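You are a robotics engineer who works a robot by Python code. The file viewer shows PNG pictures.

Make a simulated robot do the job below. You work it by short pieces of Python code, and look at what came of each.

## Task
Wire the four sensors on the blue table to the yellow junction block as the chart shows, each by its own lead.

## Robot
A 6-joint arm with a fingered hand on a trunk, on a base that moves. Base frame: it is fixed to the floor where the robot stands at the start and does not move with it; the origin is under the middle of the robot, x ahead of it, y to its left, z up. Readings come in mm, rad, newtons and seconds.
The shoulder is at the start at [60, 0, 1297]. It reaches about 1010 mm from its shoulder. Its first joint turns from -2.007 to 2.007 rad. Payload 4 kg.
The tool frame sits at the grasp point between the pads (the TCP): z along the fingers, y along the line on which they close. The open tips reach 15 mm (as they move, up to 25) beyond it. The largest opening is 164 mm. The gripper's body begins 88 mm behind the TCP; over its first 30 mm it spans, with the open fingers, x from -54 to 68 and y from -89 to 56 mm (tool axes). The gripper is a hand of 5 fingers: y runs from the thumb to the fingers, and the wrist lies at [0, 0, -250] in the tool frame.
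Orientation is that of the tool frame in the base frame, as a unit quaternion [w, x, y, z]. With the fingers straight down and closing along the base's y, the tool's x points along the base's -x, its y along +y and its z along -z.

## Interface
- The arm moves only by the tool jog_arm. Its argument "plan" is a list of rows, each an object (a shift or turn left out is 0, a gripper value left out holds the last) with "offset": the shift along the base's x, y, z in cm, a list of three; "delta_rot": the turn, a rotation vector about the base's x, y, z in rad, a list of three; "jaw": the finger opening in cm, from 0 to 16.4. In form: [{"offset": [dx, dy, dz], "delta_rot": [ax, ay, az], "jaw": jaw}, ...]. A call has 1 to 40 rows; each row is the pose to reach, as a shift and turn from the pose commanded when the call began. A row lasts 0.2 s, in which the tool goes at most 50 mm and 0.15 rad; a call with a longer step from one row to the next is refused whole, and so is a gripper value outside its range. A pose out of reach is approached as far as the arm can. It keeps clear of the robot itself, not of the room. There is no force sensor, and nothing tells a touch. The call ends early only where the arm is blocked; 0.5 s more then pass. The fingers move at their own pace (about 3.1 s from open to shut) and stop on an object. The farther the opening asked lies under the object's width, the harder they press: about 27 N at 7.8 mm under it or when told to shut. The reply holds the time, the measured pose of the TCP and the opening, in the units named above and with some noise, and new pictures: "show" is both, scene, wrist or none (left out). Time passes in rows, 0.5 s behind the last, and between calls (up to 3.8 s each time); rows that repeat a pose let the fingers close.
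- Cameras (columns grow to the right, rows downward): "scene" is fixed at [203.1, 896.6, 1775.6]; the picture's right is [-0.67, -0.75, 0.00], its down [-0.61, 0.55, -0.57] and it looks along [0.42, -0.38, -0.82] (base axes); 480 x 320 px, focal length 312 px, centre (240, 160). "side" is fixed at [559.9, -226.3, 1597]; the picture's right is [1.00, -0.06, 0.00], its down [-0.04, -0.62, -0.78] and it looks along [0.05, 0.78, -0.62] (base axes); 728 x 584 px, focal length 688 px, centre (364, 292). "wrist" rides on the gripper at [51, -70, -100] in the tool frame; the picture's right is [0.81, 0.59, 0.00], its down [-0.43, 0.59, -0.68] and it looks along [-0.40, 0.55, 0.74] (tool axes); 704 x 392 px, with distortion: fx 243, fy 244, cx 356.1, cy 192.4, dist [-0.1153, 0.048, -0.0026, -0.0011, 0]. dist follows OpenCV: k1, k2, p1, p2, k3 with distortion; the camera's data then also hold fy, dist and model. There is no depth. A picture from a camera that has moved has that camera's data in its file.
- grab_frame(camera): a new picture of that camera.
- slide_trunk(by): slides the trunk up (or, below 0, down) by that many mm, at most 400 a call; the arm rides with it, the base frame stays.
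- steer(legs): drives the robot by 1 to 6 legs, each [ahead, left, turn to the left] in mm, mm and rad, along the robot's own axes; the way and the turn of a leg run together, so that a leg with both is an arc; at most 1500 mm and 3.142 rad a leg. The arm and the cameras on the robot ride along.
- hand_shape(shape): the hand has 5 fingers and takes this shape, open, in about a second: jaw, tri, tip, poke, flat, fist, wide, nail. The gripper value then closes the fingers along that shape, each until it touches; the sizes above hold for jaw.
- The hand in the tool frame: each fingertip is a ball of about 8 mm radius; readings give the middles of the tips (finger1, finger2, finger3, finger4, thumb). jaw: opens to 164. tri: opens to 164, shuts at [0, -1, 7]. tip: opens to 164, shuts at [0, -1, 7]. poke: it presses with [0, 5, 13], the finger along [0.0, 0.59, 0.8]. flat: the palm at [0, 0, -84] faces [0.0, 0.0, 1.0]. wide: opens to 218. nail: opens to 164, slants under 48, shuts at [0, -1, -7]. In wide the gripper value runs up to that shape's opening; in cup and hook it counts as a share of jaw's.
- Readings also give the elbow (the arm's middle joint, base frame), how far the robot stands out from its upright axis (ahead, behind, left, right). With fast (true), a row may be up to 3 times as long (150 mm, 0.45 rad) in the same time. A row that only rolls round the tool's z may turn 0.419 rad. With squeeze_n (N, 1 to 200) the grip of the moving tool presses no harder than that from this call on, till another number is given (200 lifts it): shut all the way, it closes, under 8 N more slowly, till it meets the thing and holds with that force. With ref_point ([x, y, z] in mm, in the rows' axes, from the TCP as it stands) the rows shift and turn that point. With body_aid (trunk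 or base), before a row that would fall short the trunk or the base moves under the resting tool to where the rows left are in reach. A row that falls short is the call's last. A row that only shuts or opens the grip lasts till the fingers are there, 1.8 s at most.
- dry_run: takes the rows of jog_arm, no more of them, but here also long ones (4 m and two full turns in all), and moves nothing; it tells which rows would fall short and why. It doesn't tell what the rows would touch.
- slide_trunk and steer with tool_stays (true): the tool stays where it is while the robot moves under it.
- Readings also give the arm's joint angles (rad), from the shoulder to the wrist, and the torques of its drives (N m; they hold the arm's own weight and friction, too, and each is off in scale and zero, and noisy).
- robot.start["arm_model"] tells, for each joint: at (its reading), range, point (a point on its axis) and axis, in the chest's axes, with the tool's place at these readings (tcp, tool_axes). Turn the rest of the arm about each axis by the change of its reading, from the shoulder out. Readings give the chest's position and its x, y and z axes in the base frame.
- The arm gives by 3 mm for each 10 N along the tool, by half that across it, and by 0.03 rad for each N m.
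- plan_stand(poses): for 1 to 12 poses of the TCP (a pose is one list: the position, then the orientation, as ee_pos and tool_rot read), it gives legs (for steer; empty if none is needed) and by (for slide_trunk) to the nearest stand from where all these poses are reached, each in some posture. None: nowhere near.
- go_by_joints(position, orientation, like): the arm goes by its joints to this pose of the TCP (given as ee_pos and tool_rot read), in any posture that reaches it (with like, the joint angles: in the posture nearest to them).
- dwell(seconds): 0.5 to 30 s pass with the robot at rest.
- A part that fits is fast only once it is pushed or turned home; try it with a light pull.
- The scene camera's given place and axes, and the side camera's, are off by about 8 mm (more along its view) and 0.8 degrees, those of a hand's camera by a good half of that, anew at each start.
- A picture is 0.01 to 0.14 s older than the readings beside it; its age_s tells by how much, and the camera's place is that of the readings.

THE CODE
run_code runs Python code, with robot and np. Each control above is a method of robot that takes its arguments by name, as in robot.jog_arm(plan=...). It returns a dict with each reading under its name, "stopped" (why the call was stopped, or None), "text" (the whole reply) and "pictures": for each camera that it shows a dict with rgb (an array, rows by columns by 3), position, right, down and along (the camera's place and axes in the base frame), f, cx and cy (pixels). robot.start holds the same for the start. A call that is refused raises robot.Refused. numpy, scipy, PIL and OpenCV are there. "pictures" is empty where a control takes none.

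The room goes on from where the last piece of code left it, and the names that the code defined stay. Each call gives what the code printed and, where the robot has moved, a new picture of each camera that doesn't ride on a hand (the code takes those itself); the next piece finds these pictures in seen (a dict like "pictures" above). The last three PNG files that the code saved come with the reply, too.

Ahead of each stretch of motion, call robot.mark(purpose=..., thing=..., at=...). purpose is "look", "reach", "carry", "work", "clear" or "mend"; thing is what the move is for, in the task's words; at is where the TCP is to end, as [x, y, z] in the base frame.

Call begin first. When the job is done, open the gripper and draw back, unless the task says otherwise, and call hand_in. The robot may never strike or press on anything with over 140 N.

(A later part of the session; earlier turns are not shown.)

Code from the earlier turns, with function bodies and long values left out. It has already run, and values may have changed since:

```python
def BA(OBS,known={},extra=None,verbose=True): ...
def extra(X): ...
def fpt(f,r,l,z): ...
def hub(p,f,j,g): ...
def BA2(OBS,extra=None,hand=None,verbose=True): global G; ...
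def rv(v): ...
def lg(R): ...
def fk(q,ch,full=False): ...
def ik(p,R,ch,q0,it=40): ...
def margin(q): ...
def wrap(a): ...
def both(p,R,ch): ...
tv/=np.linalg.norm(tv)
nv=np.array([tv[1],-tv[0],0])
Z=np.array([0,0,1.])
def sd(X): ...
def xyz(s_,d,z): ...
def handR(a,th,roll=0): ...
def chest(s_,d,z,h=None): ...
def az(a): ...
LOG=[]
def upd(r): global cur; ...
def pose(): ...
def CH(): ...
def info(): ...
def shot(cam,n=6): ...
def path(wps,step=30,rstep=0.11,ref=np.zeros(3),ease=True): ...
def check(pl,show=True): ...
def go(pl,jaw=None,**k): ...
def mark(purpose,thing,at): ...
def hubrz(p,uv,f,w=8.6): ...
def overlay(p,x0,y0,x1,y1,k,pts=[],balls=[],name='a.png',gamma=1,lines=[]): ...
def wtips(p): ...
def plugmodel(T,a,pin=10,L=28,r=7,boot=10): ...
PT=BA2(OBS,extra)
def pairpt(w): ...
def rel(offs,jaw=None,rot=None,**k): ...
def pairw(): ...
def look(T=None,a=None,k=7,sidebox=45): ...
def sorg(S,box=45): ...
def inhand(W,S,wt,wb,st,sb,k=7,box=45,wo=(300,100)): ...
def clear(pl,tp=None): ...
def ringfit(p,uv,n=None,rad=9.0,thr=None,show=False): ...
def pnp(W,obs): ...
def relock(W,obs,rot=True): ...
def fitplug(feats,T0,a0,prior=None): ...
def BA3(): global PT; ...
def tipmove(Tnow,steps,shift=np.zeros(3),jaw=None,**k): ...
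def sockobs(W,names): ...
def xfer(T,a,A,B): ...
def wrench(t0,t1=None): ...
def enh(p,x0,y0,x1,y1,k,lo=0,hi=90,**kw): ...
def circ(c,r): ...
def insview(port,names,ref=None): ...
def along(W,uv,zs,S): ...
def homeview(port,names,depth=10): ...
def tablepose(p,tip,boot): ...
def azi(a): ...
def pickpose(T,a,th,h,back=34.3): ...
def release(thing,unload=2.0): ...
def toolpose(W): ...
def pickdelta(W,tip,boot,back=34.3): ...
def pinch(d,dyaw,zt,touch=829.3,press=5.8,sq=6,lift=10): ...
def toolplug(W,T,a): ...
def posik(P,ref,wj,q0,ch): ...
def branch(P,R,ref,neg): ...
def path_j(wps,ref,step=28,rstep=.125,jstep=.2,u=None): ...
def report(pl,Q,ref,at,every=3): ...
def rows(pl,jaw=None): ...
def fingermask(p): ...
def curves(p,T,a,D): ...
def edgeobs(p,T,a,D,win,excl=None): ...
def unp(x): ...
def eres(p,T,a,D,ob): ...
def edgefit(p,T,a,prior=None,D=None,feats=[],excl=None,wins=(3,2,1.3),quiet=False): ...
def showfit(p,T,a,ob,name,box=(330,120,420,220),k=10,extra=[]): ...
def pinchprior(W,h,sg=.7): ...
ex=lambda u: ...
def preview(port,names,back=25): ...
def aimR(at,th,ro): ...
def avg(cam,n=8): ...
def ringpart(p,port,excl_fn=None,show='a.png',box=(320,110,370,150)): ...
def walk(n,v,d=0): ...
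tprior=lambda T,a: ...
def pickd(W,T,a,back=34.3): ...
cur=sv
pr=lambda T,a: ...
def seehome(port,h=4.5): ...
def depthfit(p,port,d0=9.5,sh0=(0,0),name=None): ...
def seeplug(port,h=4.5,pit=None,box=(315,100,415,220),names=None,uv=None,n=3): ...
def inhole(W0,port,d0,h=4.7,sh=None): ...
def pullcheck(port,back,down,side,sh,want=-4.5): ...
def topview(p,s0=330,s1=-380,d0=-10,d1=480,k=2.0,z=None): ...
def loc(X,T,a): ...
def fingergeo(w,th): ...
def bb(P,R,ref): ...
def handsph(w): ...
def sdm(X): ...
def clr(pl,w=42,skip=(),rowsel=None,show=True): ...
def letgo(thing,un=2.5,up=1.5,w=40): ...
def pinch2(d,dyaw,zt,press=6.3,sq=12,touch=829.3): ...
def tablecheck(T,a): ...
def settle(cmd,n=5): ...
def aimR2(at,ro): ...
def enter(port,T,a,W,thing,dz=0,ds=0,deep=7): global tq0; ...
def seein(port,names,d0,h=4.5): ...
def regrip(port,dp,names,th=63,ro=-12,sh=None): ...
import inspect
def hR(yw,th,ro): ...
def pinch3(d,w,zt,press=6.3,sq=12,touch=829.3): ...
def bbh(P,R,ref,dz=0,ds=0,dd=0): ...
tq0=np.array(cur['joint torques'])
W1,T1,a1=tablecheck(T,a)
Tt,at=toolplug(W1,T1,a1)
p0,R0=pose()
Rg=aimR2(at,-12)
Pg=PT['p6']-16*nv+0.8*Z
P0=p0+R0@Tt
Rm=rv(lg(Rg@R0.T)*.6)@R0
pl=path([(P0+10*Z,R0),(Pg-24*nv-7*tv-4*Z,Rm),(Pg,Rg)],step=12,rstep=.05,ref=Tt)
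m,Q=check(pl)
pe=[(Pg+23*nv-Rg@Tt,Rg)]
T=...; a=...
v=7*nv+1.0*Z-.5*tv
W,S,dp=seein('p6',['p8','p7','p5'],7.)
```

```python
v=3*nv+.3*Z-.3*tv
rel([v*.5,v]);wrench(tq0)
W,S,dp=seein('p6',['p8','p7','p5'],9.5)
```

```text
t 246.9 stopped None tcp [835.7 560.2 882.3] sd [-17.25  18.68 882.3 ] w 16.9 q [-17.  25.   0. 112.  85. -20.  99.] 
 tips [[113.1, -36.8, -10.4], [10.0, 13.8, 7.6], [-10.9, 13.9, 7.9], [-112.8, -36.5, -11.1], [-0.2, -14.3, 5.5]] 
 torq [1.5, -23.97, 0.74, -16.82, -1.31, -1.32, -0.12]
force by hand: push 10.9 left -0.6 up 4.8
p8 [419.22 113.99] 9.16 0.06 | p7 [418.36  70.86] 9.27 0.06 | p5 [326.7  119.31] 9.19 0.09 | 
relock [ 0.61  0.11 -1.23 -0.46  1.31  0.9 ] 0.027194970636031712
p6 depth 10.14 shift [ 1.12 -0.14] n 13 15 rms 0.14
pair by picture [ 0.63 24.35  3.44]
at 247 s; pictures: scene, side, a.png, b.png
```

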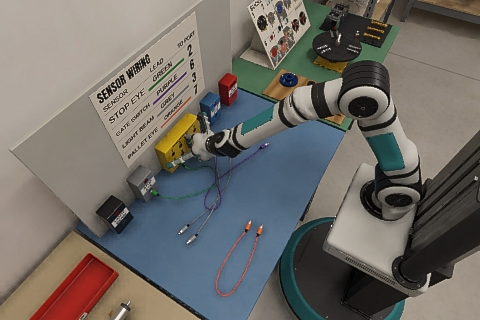

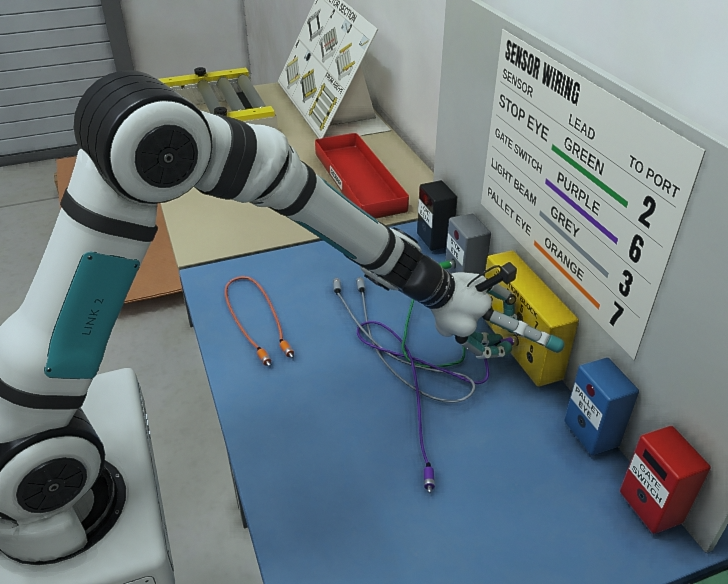

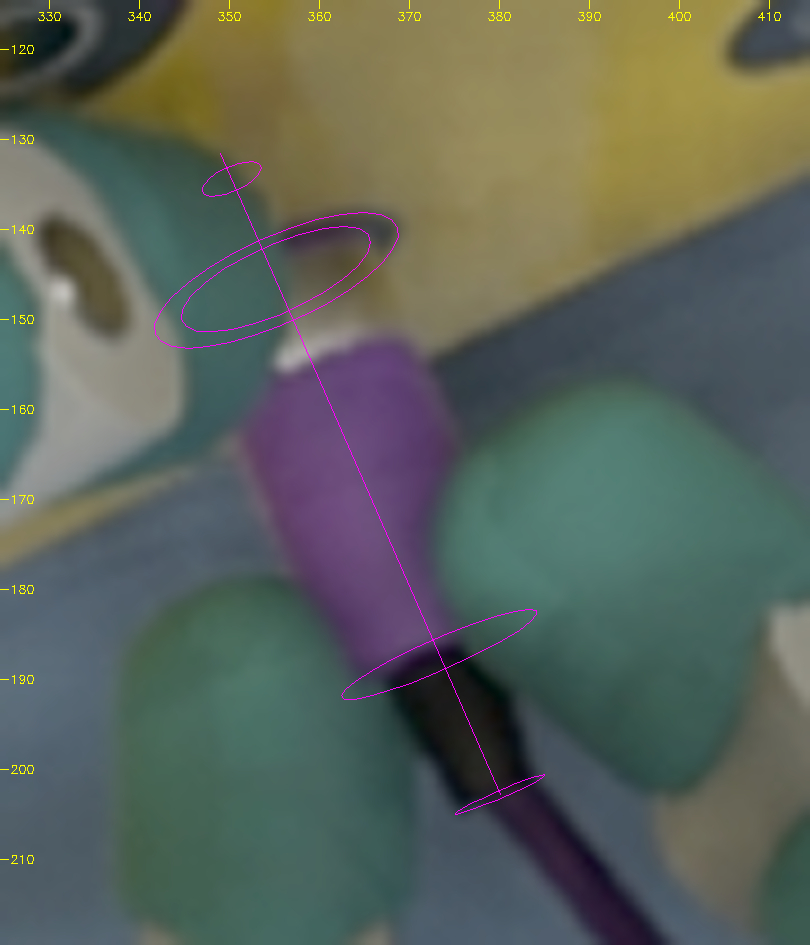

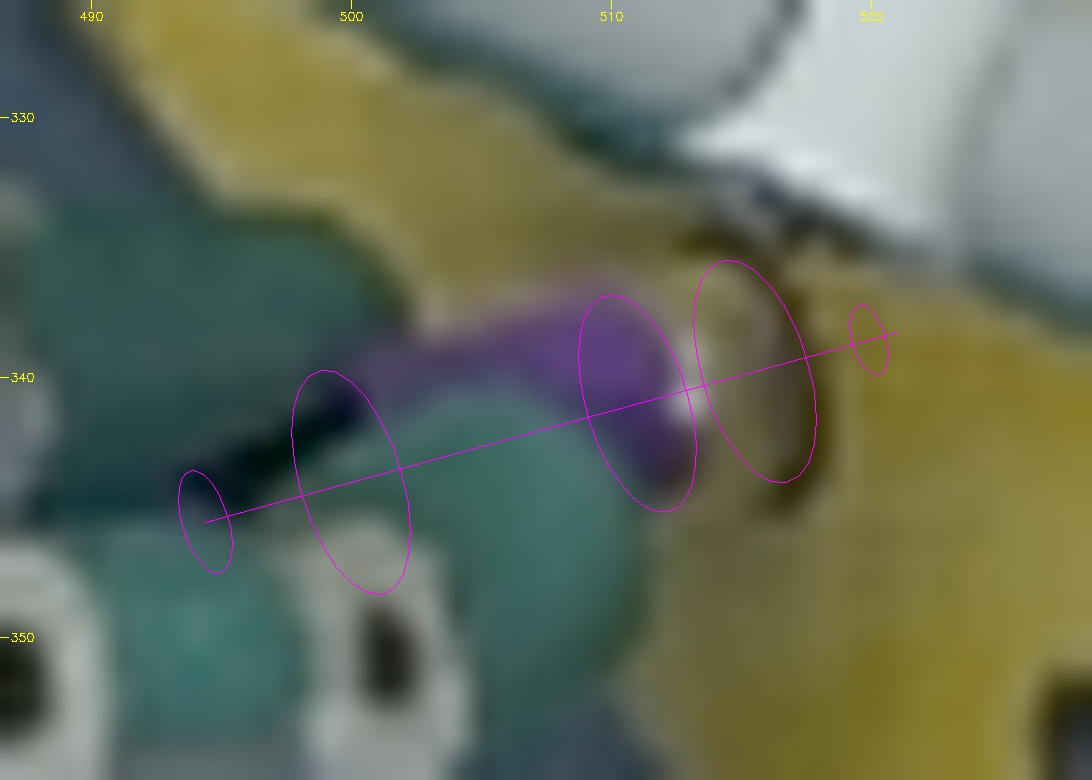

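```python
mark('work','purple lead plug in port 6, light pull',pose()[0]-9.5*nv)
v=-9.5*nv-1.7*Z+.3*tv
rel([v*.35,v*.75,v]);wrench(tq0)
W,S,dp=seein('p6',['p8','p7','p5'],9.7)
```

```text
t 248.0 stopped None tcp [833.1 558.5 881.9] sd [-18.12  21.66 881.9 ] w 15.2 q [-17.  25.   0. 113.  81. -20. 103.] 
 tips [[113.1, -36.8, -10.4], [11.1, 10.7, 7.1], [-10.6, 11.7, 7.3], [-112.8, -36.5, -11.1], [0.0, -17.8, 7.2]] 
 torq [1.03, -22.25, 0.75, -10.14, -0.49, -1.21, -0.02]
force by hand: push -3.2 left -2.1 up 4.8
p8 [416.19 109.35] 9.29 0.09 | p7 [413.28  63.02] 9.37 0.04 | p5 [321.61 112.25] 9.32 0.08 | 
relock [ 1.16  0.13 -0.38 -0.39 -0.07  1.  ] 0.017955836965427352
p6 depth 10.42 shift [1.61 0.05] n 13 15 rms 0.17
pair by picture [-0.11 25.9   4.33]
at 248 s; pictures: scene, side, a.png, b.png
```

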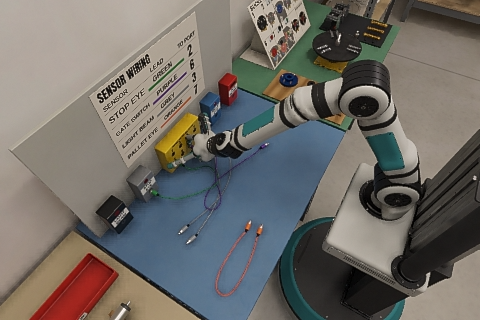

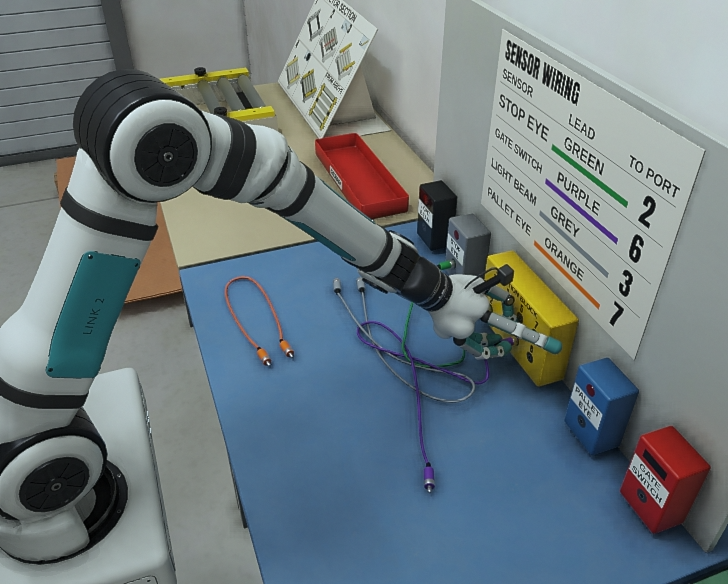

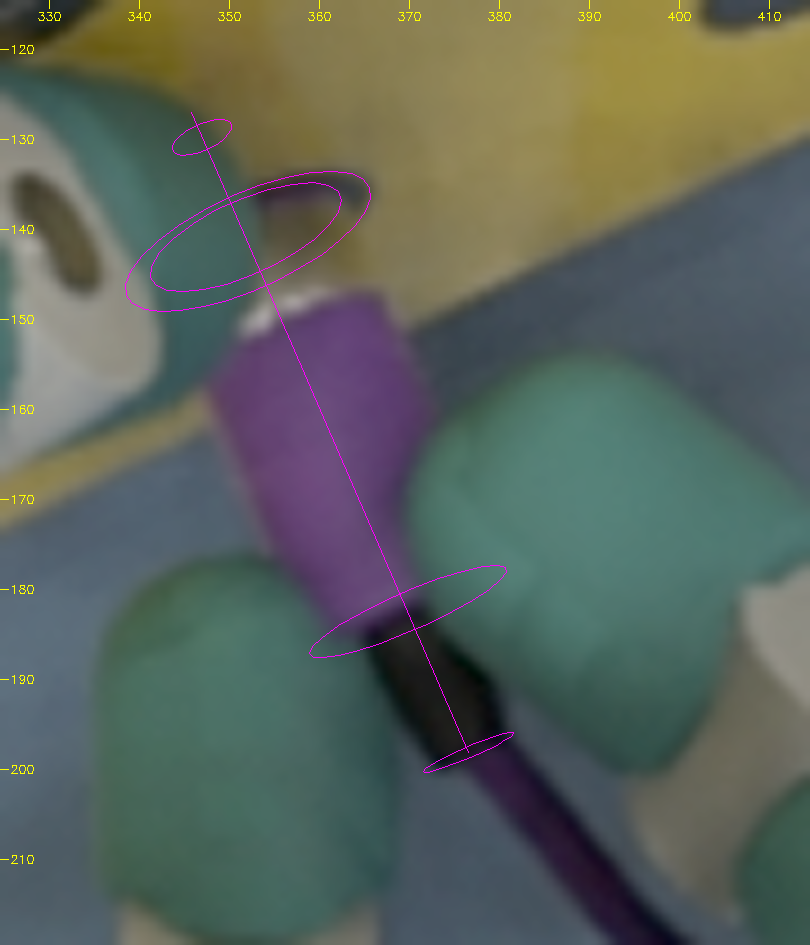

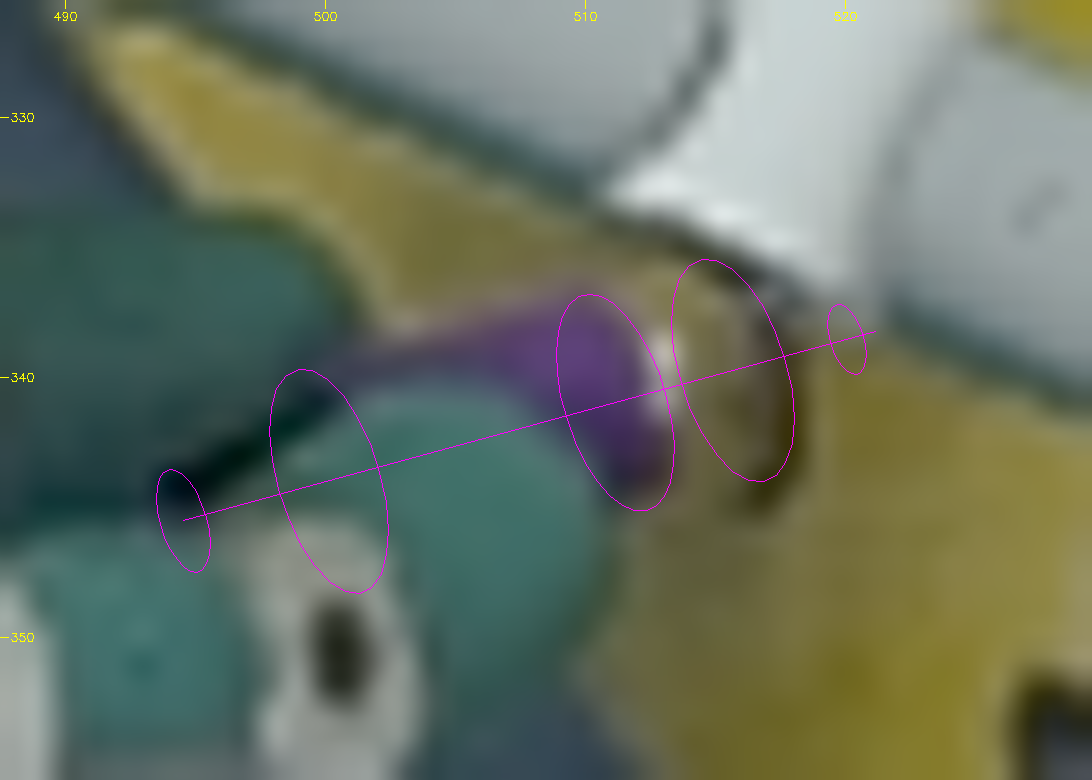

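```python
mark('clear','purple lead plug in port 6',pose()[0]-5*nv)
v=3*nv-.5*Z
rel([v*.6,v,v],squeeze_n=1);wrench(tq0)
for i in range(3):
    t=np.array(cur['fingertips']);hg=(t[1,0]-t[2,0])/2;print(cur['time_s'],hg,t[1],t[2],t[4],cur['width'])
    if hg>13.3: break
    upd(robot.dwell(seconds=0.6))
W,S,dp=seein('p6',['p8','p7','p5'],9.7)
```

```text
t 249.1 stopped None tcp [832.5 558.2 882.1] sd [-18.23  22.32 882.1 ] w 15.1 q [-17.  25.   0. 113.  82. -20. 102.] 
 tips [[113.1, -36.8, -10.4], [10.7, 12.1, 6.3], [-10.6, 11.7, 7.3], [-112.8, -36.5, -11.1], [0.2, -16.1, 6.9]] 
 torq [-0.24, -20.87, 0.82, -11.43, -0.67, -0.89, -0.05]
force by hand: push 0.7 left -0.2 up 3.1
249.1 10.649999999999999 [10.7 12.1  6.3] [-10.6  11.7   7.3] [  0.2 -16.1   6.9] 15.1
249.7 10.649999999999999 [10.7 12.1  6.3] [-10.6  11.7   7.3] [  0.2 -16.1   6.9] 15.5
250.3 10.899999999999999 [10.7 12.1  6.3] [-11.1  12.3   6.5] [ -0.4 -16.5   6.2] 17.2
p8 [416.93 110.9 ] 9.23 0.09 | p7 [414.27  65.41] 9.35 0.05 | p5 [322.67 114.56] 9.29 0.1 | 
relock [ 1.24  0.43 -1.26  1.98  2.49  1.71] 0.06359816015131514
p6 depth 10.35 shift [ 1.49 -0.16] n 13 15 rms 0.19
pair by picture [ 0.31 26.15  4.38]
at 251 s; pictures: scene, side, a.png, b.png
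```

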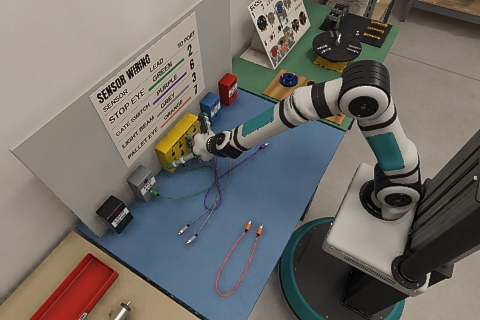

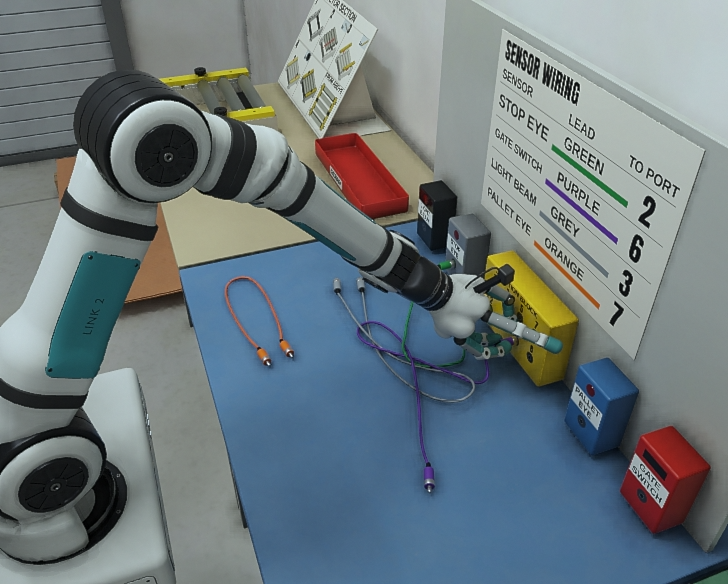

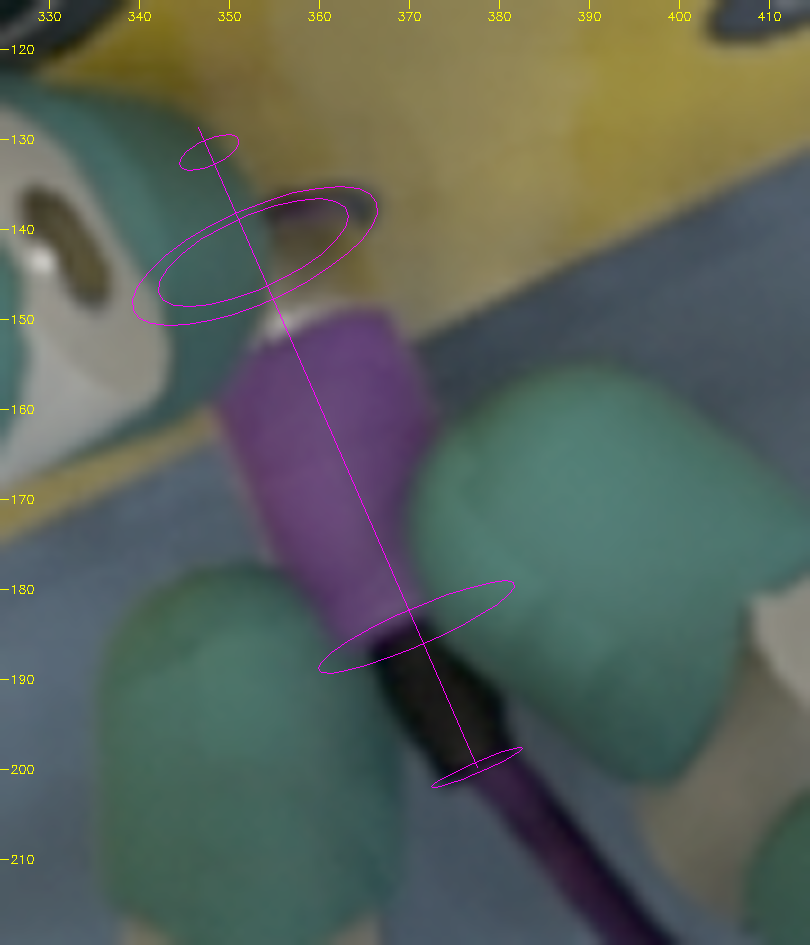

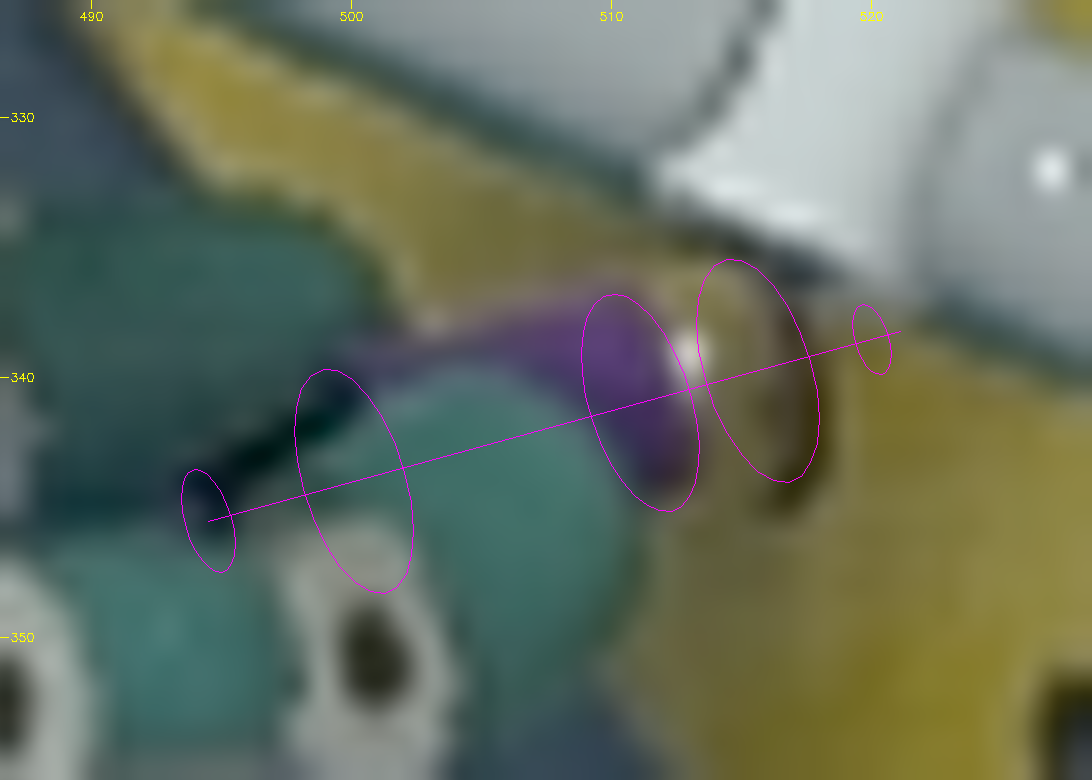

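```python
for r in LOG:
    t=np.array(r['fingertips'])
    if 36<r['time_s']<56 or 112<r['time_s']<128 or 140<r['time_s']<154 or 163<r['time_s']<178 or 203<r['time_s']<210 or r['time_s']>248:
        print(r['time_s'],'w',r['width'],'sd',sd(np.array(r['ee_pos'])).round(),'f4',t[3].round().astype(int),'f2',t[1].round(1),'f3',t[2].round(1),'th',t[4,1:].round(1))
print(LOG[-1]['text'])
```

```text
36.7 w 16.9 sd [ 64.  25. 881.] f4 [-112  -37  -10] f2 [10.9 14.2  6.9] f3 [-11.6  12.9   6.4] th [-16.3   6.1]
37.8 w 16.9 sd [ 63.  26. 886.] f4 [-112  -37  -10] f2 [10.8 15.2  7.2] f3 [-11.6  12.9   6.4] th [-16.3   6.1]
38.7 w 17.0 sd [ 60.  22. 886.] f4 [-113  -37  -10] f2 [ 5.5 16.1  5.8] f3 [-2.7  4.7  0.6] th [-16.3   6.1]
40.5 w 47.5 sd [ 63.  36. 892.] f4 [-113  -38  -11] f2 [19.  25.7  7. ] f3 [-18.6  26.8   6.8] th [-31.9   7.5]
41.8 w 42.3 sd [ 64.  32. 865.] f4 [-110  -36   -9] f2 [17.3 23.7  5.8] f3 [-17.2  23.9   6.2] th [-28.2   6.2]
49.8 w 8.4 sd [ 65.  25. 867.] f4 [-100  -32    0] f2 [8.6 9.8 7.3] f3 [-7.   8.7  7.1] th [-13.1   7.2]
50.9 w 8.5 sd [ 64.  23. 867.] f4 [-90 -29   5] f2 [ 6.1 10.9  7. ] f3 [-6.6  9.6  6.1] th [-13.1   7.2]
51.5 w 8.5 sd [ 64.  21. 867.] f4 [-89 -29   5] f2 [ 6.1 10.9  7. ] f3 [-6.6  9.6  6.1] th [-12.3   6.8]
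52.0 w 8.6 sd [ 63.  19. 867.] f4 [-89 -29   5] f2 [ 7.1 10.2  7.8] f3 [-7.6 10.5  6.8] th [-12.3   5.5]
52.6 w 8.2 sd [ 63.  21. 866.] f4 [-89 -29   5] f2 [ 7.1 10.2  7.8] f3 [-7.3  8.9  7.7] th [-12.3   5.5]
53.1 w 8.0 sd [ 66.  23. 868.] f4 [-89 -29   5] f2 [ 7.1 10.2  7.8] f3 [-7.3  8.9  7.7] th [-12.7   7.1]
55.1 w 42.7 sd [ 65.  33. 871.] f4 [-112  -36  -11] f2 [17.1 23.6  6.2] f3 [-17.8  22.7   7.6] th [-29.2   6. ]
114.7 w 24.0 sd [199.  28. 877.] f4 [-93 -29   5] f2 [12.7 12.6  4.3] f3 [-12.4  13.7   4.4] th [-14.9   2.6]
123.5 w 21.1 sd [199.  26. 882.] f4 [-94 -32   4] f2 [ 7.6 11.1  3.5] f3 [-8.4 11.3  4.1] th [-13.    3.4]
125.1 w 42.6 sd [211.  39. 865.] f4 [-111  -37  -11] f2 [16.7 23.3  7.2] f3 [-17.1  22.7   6.7] th [-28.1   5.5]
140.3 w 15.8 sd [201.  21. 884.] f4 [-114  -36  -12] f2 [11.5 13.8  8.3] f3 [-10.9  14.2   6.7] th [-15.5   6.1]
141.6 w 16.9 sd [201.  21. 883.] f4 [-110  -38   -9] f2 [11.  12.2  7.1] f3 [-10.5  12.8   7. ] th [-16.    5.5]
143.7 w 16.9 sd [201.  21. 882.] f4 [-113  -36  -10] f2 [11.  12.2  7.1] f3 [-10.5  12.3   6.7] th [-17.7   6.4]
145.0 w 38.7 sd [200.  27. 880.] f4 [-113  -36  -10] f2 [11.  17.9  3.9] f3 [-11.6  17.9   2. ] th [-26.5   6.5]
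146.4 w 37.2 sd [202.  28. 866.] f4 [-113  -36  -10] f2 [11.4 23.7  5.8] f3 [-10.7  24.2   6.4] th [-27.1   5.7]
147.1 w 36.1 sd [202.  28. 865.] f4 [-113  -36  -10] f2 [11.4 23.7  5.8] f3 [-11.2  22.4   6.1] th [-27.1   5.7]
149.0 w 36.5 sd [199.  44. 855.] f4 [-113  -36  -10] f2 [11.7 20.6  5.8] f3 [-12.   20.1   4.9] th [-27.1   5.7]
150.5 w 37.7 sd [199.  43. 855.] f4 [-113  -36  -10] f2 [14.8 21.3  6.1] f3 [-14.4  21.6   6.7] th [-27.1   5.7]
163.8 w 12.7 sd [198.  21. 882.] f4 [-112  -36  -10] f2 [ 9.8 12.2  7.1] f3 [-12.3   9.6   6.7] th [-13.9   5.9]
165.3 w 4.0 sd [205.  15. 888.] f4 [-112  -36  -10] f2 [-6.7 14.1  2.1] f3 [ 6.9 -4.2 -5.6] th [-10.9   5.1]
167.6 w 42.6 sd [201.  30. 896.] f4 [-112  -37  -11] f2 [16.7 23.   6. ] f3 [-17.1  24.    6.1] th [-27.6   6.4]
168.1 w 42.8 sd [201.  30. 896.] f4 [-112  -37  -11] f2 [16.7 23.   6. ] f3 [-17.1  24.    6.1] th [-29.    5.7]
169.5 w 39.4 sd [201.  26. 863.] f4 [-112  -36  -10] f2 [16.9 21.9  5.9] f3 [-16.1  22.1   5.8] th [-27.2   5.9]
171.6 w 14.5 sd [200.  27. 865.] f4 [-102  -33   -1] f2 [ 8.7 11.2  5.5] f3 [-7.8 10.4  4.6] th [-12.9   4.7]
172.1 w 14.3 sd [200.  27. 865.] f4 [-95 -31   3] f2 [ 8.7 11.2  5.5] f3 [-7.8 10.4  4.6] th [-12.8   6. ]
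173.4 w 14.7 sd [202.  20. 869.] f4 [-95 -31   3] f2 [ 8.8 12.3  5.7] f3 [-7.9 11.3  5.6] th [-10.1   4.2]
173.9 w 15.1 sd [201.  18. 868.] f4 [-95 -30   3] f2 [ 8.  12.8  5.6] f3 [-7.9 11.3  5.6] th [-9.4  3.4]
174.8 w 14.1 sd [200.  19. 868.] f4 [-95 -32   3] f2 [ 8.8 11.4  5.5] f3 [-7.9 11.3  5.6] th [-9.4  3.9]
175.3 w 13.8 sd [201.  20. 868.] f4 [-95 -32   3] f2 [ 8.8 11.4  5.5] f3 [-8.3 10.1  6. ] th [-9.4  3.9]
176.5 w 39.7 sd [200.  27. 868.] f4 [-112  -36  -10] f2 [16.6 23.7  5.3] f3 [-15.9  22.    7.6] th [-27.    6.6]
203.3 w 16.1 sd [-17.  29. 882.] f4 [-113  -37  -11] f2 [10.3 14.   7. ] f3 [-11.   14.4   6.8] th [-16.9   7. ]
204.6 w 17.2 sd [-17.  25. 884.] f4 [-113  -37  -11] f2 [11.  14.7  6.8] f3 [-11.4  14.7   7.4] th [-16.9   7. ]
206.1 w 15.4 sd [-17.  23. 884.] f4 [-113  -37  -11] f2 [11.1 13.   7. ] f3 [-10.2  13.5   6.4] th [-16.6   7.2]
207.3 w 46.3 sd [-17.  33. 882.] f4 [-113  -37  -11] f2 [ 9.9 24.6  2.8] f3 [-13.8  20.2   1.6] th [-29.4   6.7]
208.9 w 38.7 sd [-17.  32. 881.] f4 [-113  -37  -11] f2 [16.2 21.6  6.9] f3 [-16.   22.3   7.5] th [-28.2   6.6]
249.1 w 15.1 sd [-18.  22. 882.] f4 [-113  -36  -11] f2 [10.7 12.1  6.3] f3 [-10.6  11.7   7.3] th [-16.1   6.9]
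249.7 w 15.5 sd [-18.  22. 882.] f4 [-113  -36  -11] f2 [10.7 12.1  6.3] f3 [-10.6  11.7   7.3] th [-16.1   6.9]
250.3 w 17.2 sd [-18.  22. 882.] f4 [-113  -36  -11] f2 [10.7 12.1  6.3] f3 [-11.1  12.3   6.5] th [-16.5   6.2]
250.9 w 16.7 sd [-18.  22. 882.] f4 [-113  -36  -11] f2 [10.7 12.1  6.3] f3 [-11.1  12.3   6.5] th [-16.5   6.2]
time_s: 250.9
ee_pos: [832.9, 558.4, 881.8]
tool_rot: [-0.267, 0.76, -0.503, 0.313]
width: 16.7
shape: tri
fingertips: [[113.1, -36.8, -10.4], [10.7, 12.1, 6.3], [-11.1, 12.3, 6.5], [-112.8, -36.5, -11.1], [-0.4, -16.5, 6.2]]
joint angles: [-0.298, 0.438, 0.0, 1.967, 1.421, -0.356, 1.782]
joint torques: [-0.16, -21.27, 0.56, -11.1, -0.66, -0.88, -0.03]
elbow: [400.1, 366.1, 1321.6]
trunk travel left (down, up): [-545.0, 445.0]
robot x, y, heading: [186.5, 244.5, 0.298]
stands out: [740.0, 341.0, 315.0, 308.0]
chest position: [188.9, 245.0, 1018.2]
chest axes: [[0.9556, 0.2947, -0.0011], [-0.2947, 0.9556, -0.0015], [0.0006, 0.0017, 1.0]]
at 251 s; pictures: none, as the robot has not moved
```

```python
def openstep(w0,w1,dth,n=2,hold=1,extra=np.zeros(3)):
    """open from w0 to w1 with the pair's middle kept in place; tilt by dth degrees about it"""
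    p0,R0=pose();C=p0+R0@pairpt(w0);pl=[];jw=[]
    for f in np.arange(1,n+1)/n:
        R=rv(R0[:,0]*np.radians(dth)*f)@R0;w=w0+(w1-w0)*f;pl.append((C+extra*f-R@pairpt(w),R));jw.append(w)
    pl+=[pl[-1]]*hold;jw+=[jw[-1]]*hold
    return pl,jw
pl,jw=openstep(16,25,6,extra=.5*nv)
p,R=pl[-1];print(np.degrees(np.arccos(-R[2,2])),np.degrees(np.arccos(-pose()[1][2,2])));check(pl);clr(pl,jw)
go(pl,jw,squeeze_n=1);wrench(tq0)
t=np.array(cur['fingertips']);print((t[1,0]-t[2,0])/2)
W,S,dp=seein('p6',['p8','p7','p5'],9.7)
```

```text
54.37554439851973 48.59029052476355
rows 3 margin deg 31.3 err 0.0 max dq 0.2 min|j6| 22.0 end q [-17.  25.   0. 116.  60. -24. 123.] wrist min d,z 214.0 1031.0
clear: {'block': (-3.4, 1, 'th')}
t 252.0 stopped None tcp [834.6 559.3 882.1] sd [-17.79  20.   882.1 ] w 29.2 q [-17.  25.   0. 116.  59. -24. 125.] 
 tips [[113.1, -36.8, -10.4], [10.6, 16.4, 5.5], [-12.5, 16.3, 6.3], [-112.8, -36.5, -11.1], [-0.6, -18.4, 4.0]] 
 torq [-0.47, -23.4, 0.73, -12.19, -0.7, -1.77, -0.05]
 miss [ 0.77 -0.1  -2.89] [ 0.22  0.08 -0.18]
force by hand: push -2.9 left -0.8 up 8.5
11.55
p8 [420.38 118.61] 9.33 0.07 | p7 [413.89  68.78] 9.4 0.01 | p5 [324.89 114.68] 9.36 0.07 | 
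relock [ 1.82  0.16 -0.82  1.59  1.35  1.58] 0.051798834516802124
p6 depth 9.58 shift [0.38 0.08] n 13 15 rms 0.12
pair by picture [ 0.15 26.56  2.5 ]
at 252 s; pictures: scene, side, a.png, b.png
```

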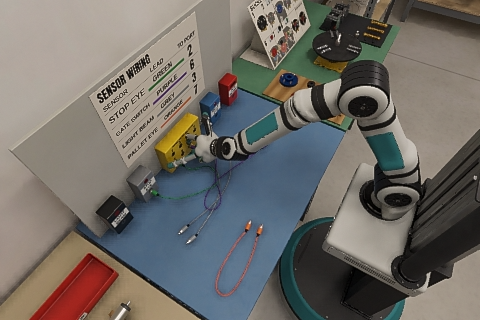

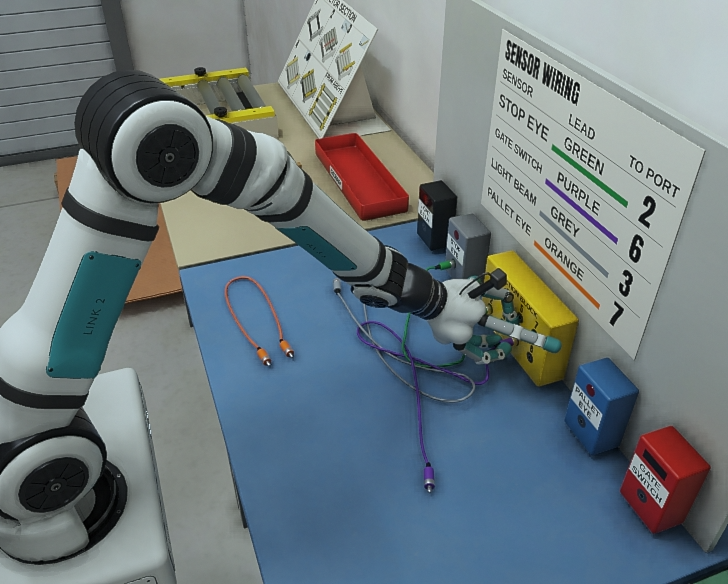

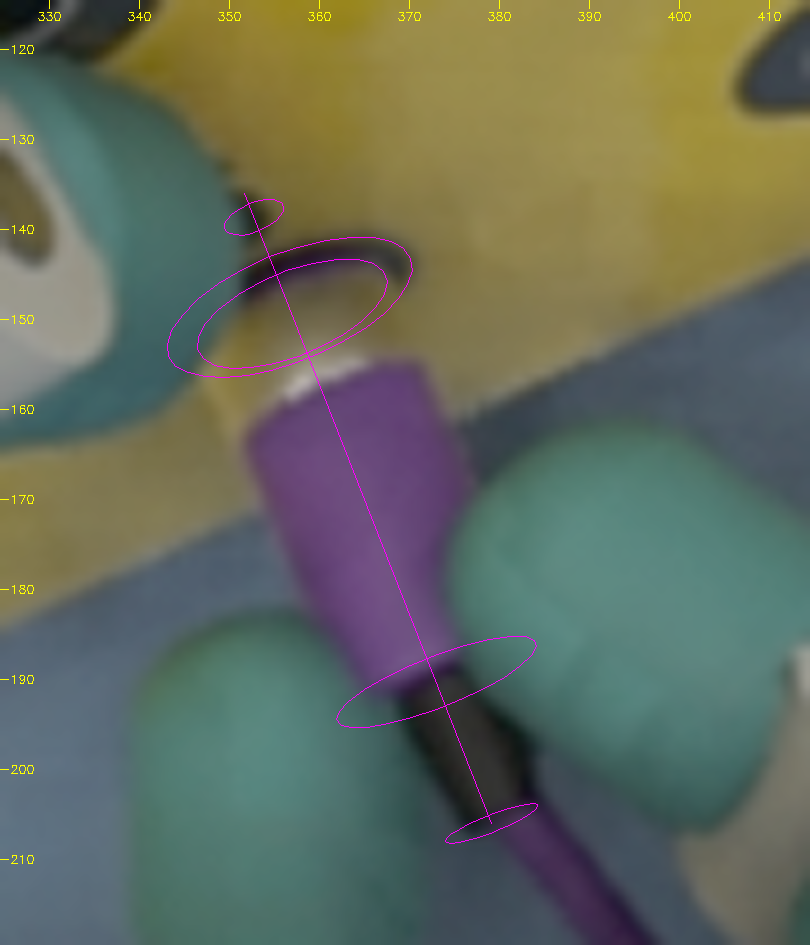

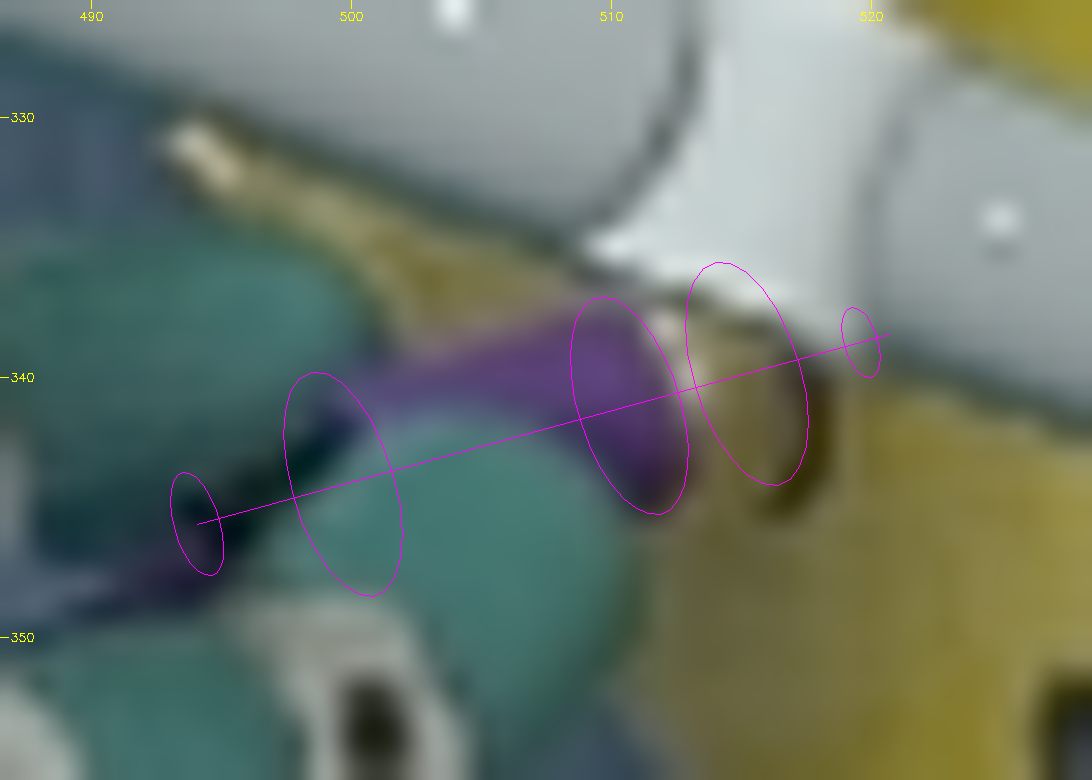

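```python
pl,jw=openstep(25,34,10,n=3,hold=1,extra=.5*nv-1.*Z)
check(pl);clr(pl,jw)
go(pl,jw,squeeze_n=1);wrench(tq0)
t=np.array(cur['fingertips']);print((t[1,0]-t[2,0])/2)
W,S,dp=seein('p6',['p8','p7','p5'],9.7)
```

```text
rows 4 margin deg 26.1 err 0.0 max dq 0.16 min|j6| 27.0 end q [-17.  27.   0. 120.  37. -35. 146.] wrist min d,z 230.0 994.0
clear: {'table': (24.3, 2, 'f3'), 'block': (-4.0, 0, 'th')}
t 253.3 stopped None tcp [831.4 560.2 885.3] sd [-16.    22.79 885.3 ] w 37.4 q [-17.  27.   0. 121.  36. -36. 147.] 
 tips [[113.1, -36.8, -10.4], [11.7, 22.5, 6.1], [-11.1, 21.9, 6.5], [-112.8, -36.5, -11.1], [-0.1, -24.0, 4.6]] 
 torq [-0.2, -23.04, 0.73, -12.17, -0.66, -2.4, -0.1]
 miss [-2.08  0.45  0.48] [ 0.1  -0.15  0.28]
force by hand: push -2.5 left -1.1 up 9.1
11.399999999999999
p8 [426.86 127.54] 9.18 0.08 | p7 [415.95  69.83] 9.27 0.03 | p5 [331.92 109.83] 9.1 0.14 | 
relock [ 0.74  0.38  0.23 -0.27 -0.66  0.1 ] 0.007352433059310215
p6 depth 7.37 shift [-0.06  0.01] n 21 15 rms 0.14
pair by picture [-1.04 27.49 -0.06]
at 253 s; pictures: scene, side, a.png, b.png
```

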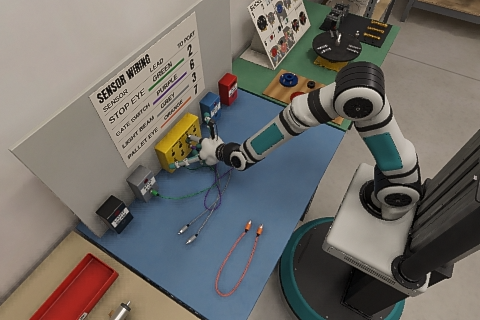

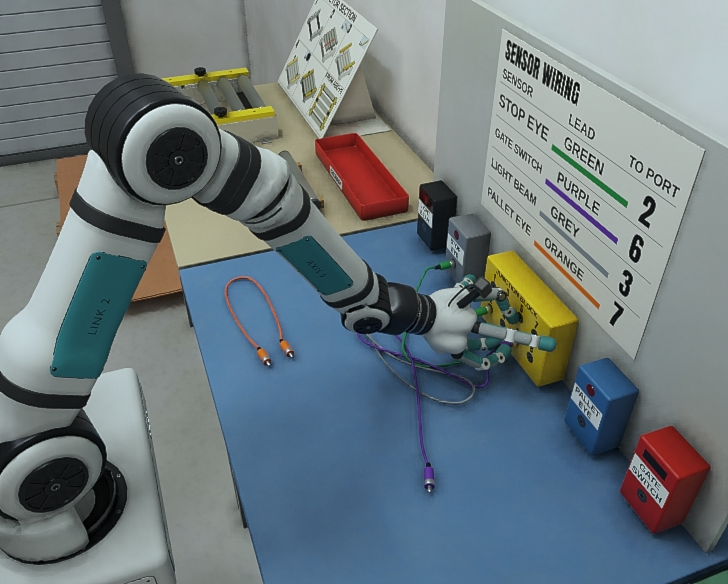

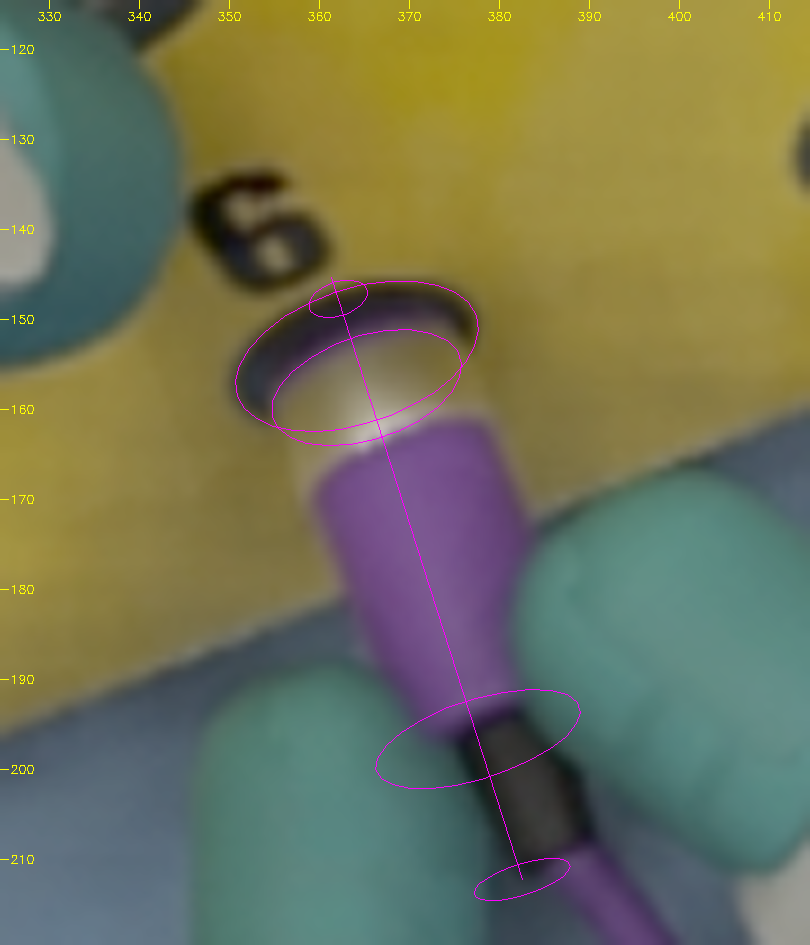

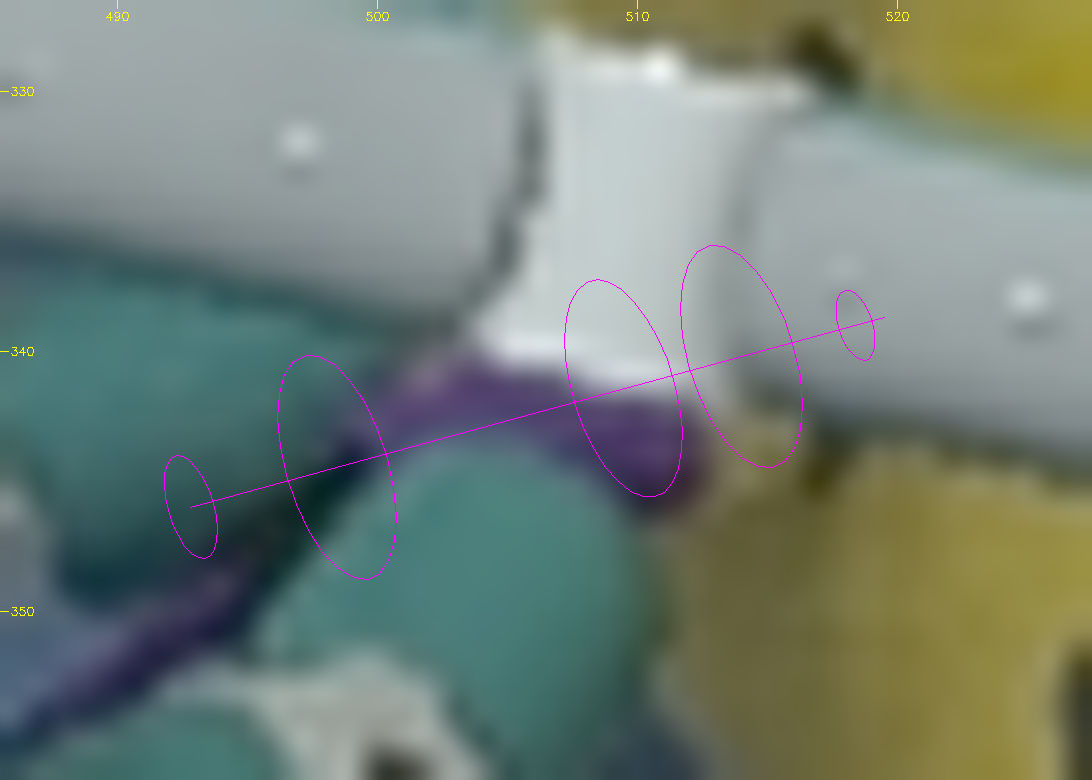

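```python
for i in range(3):
    upd(robot.dwell(seconds=0.8))
    t=np.array(cur['fingertips']);hg=(t[1,0]-t[2,0])/2;print(cur['time_s'],hg,t[1],t[2],t[4],cur['width']);wrench(tq0)
    if hg>13.3: break
W,S,dp=seein('p6',['p8','p7','p5'],8)
```

```text
254.1 11.399999999999999 [11.7 22.5  6.1] [-11.1  21.9   6.5] [ -0.1 -24.    4.6] 35.1
force by hand: push -2.3 left -1.1 up 8.9
254.9 11.2 [11.8 19.6  5.9] [-10.6  20.6   5.8] [ -0.7 -23.8   6.3] 33.5
force by hand: push -0.9 left -0.9 up 9.2
255.7 12.1 [11.6 19.6  5.4] [-12.6  18.9   5.9] [ -0.7 -23.8   6.3] 32.5
force by hand: push 1.5 left -0.4 up 7.8
p8 [425.51 125.07] 9.16 0.05 | p7 [414.34  66.97] 9.24 0.05 | p5 [331.13 106.85] 8.95 0.21 | 
relock [ 0.74 -0.54 -0.85 -0.01 -0.77 -0.21] 0.016409171054831972
p6 depth 7.99 shift [-0.14  0.08] n 21 15 rms 0.11
pair by picture [ 0.28 28.62  2.49]
at 256 s; pictures: scene, side, a.png, b.png
```

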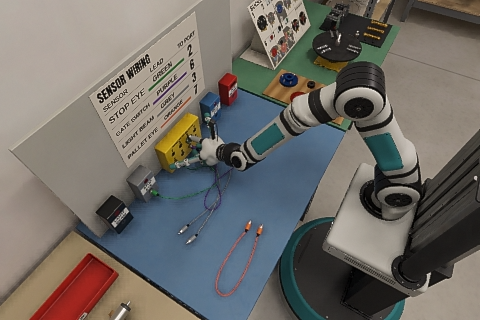

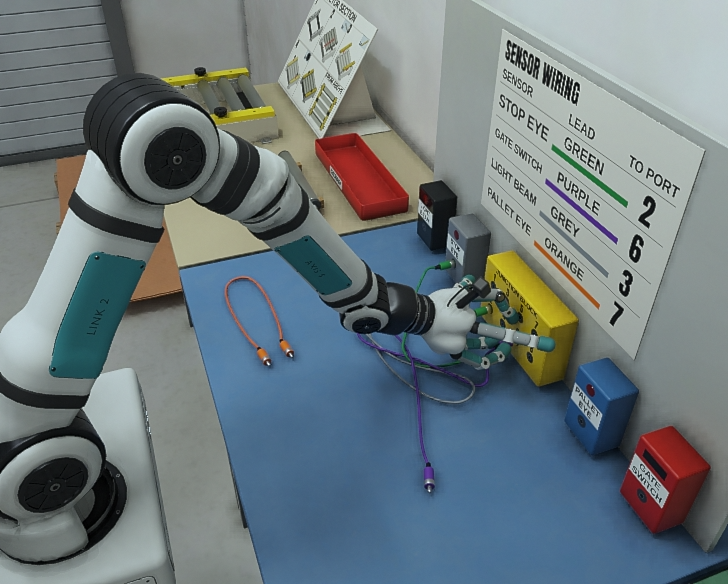

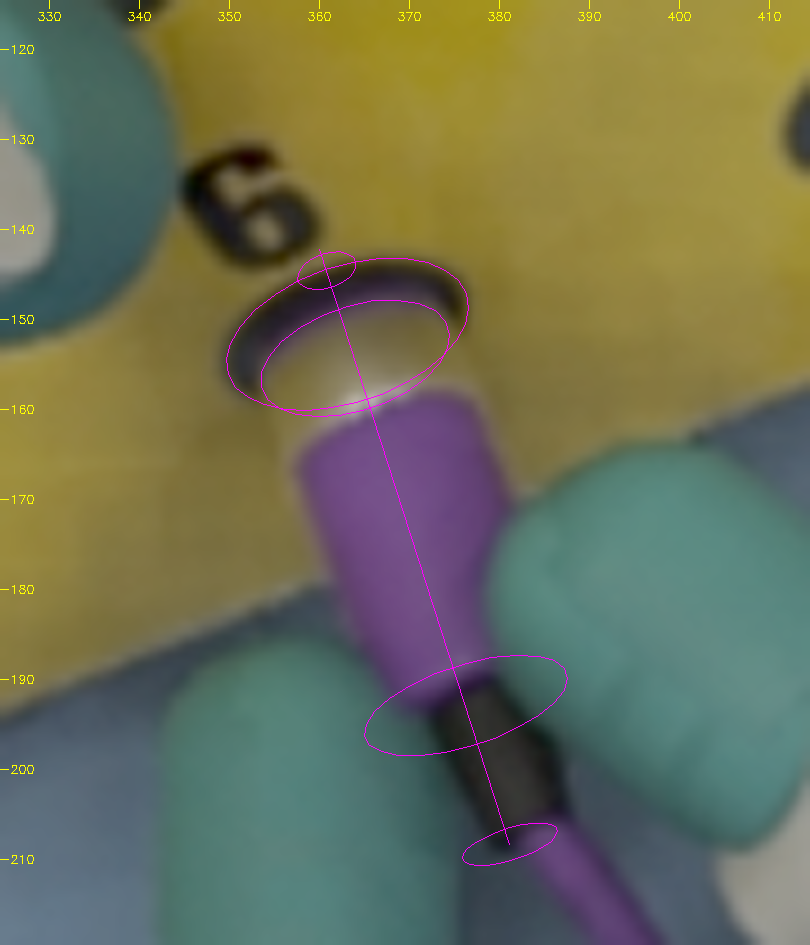

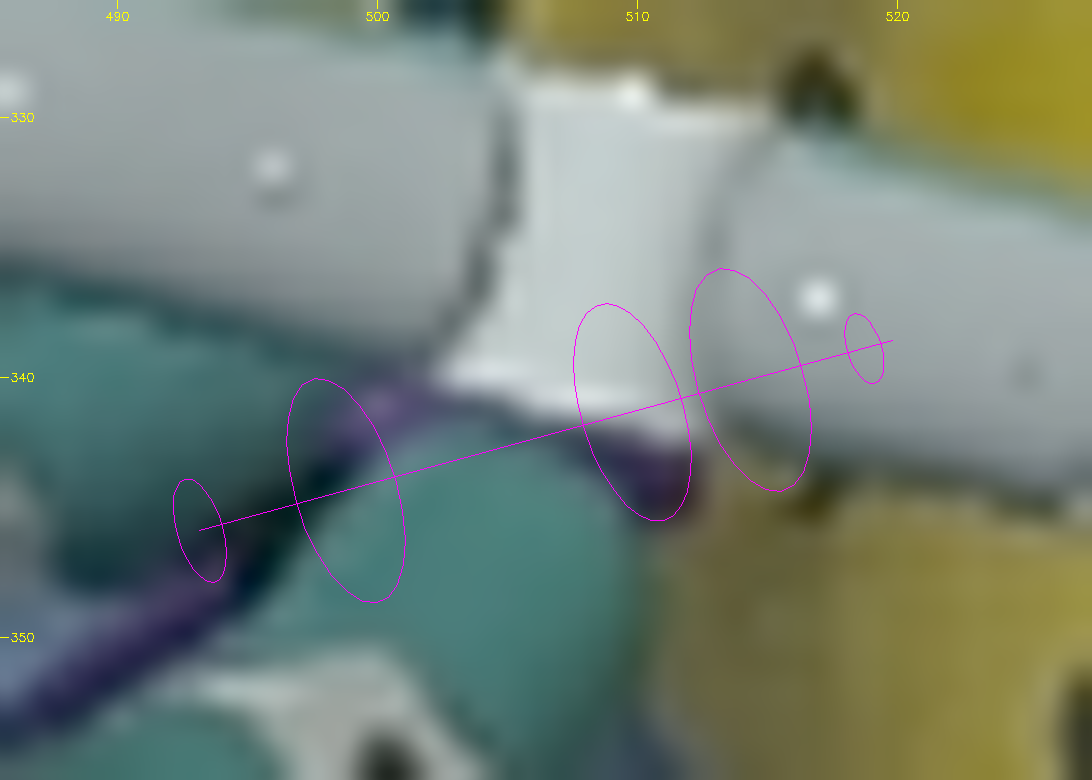

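```python
pl,jw=openstep(33,40,0,n=2,hold=2);jw=[37.5,40,40,40]
jw=[40]*4;pl=[pl[1]]*3;jw=[40]*3
go(pl,jw,squeeze_n=1)
for i in range(3):
    t=np.array(cur['fingertips']);hg=(t[1,0]-t[2,0])/2;print(cur['time_s'],hg,t[1],t[2],t[4],cur['width'])
    if hg>14.3 or i==2: break
    upd(robot.dwell(seconds=0.7))
W,S,dp=seein('p6',['p8','p7','p5'],8)
```

```text
t 256.8 stopped None tcp [831.5 560.8 888.4] sd [-15.45  22.52 888.4 ] w 41.3 q [-17.  27.   0. 121.  37. -35. 146.] 
 tips [[113.1, -36.8, -10.4], [13.1, 21.6, 5.0], [-12.4, 21.7, 4.3], [-112.8, -36.5, -11.1], [0.6, -25.9, 5.0]] 
 torq [-0.43, -23.92, 0.84, -14.66, -0.92, -2.44, -0.16]
 miss [-0.35  0.23 -0.28] [0. 0. 0.]
256.8 12.75 [13.1 21.6  5. ] [-12.4  21.7   4.3] [  0.6 -25.9   5. ] 41.3
257.5 13.7 [13.6 23.7  6.2] [-13.8  22.8   5.5] [  0.1 -27.2   5. ] 39.8
258.2 16.1 [16.2 23.4  6.1] [-16.   22.1   6.3] [ -0.3 -27.3   6. ] 39.9
p8 [426.63 125.62] 9.05 0.05 | p7 [416.02  68.83] 9.16 0.04 | p5 [333.47 108.53] 9.13 0.07 | 
relock [ 0.3  -0.07 -0.61 -1.27  1.09  1.89] 0.056575713646196846
p6 depth 7.88 shift [ 0.06 -0.06] n 21 15 rms 0.07
pair by picture [-0.29 29.9   1.04]
at 258 s; pictures: scene, side, a.png, b.png
```

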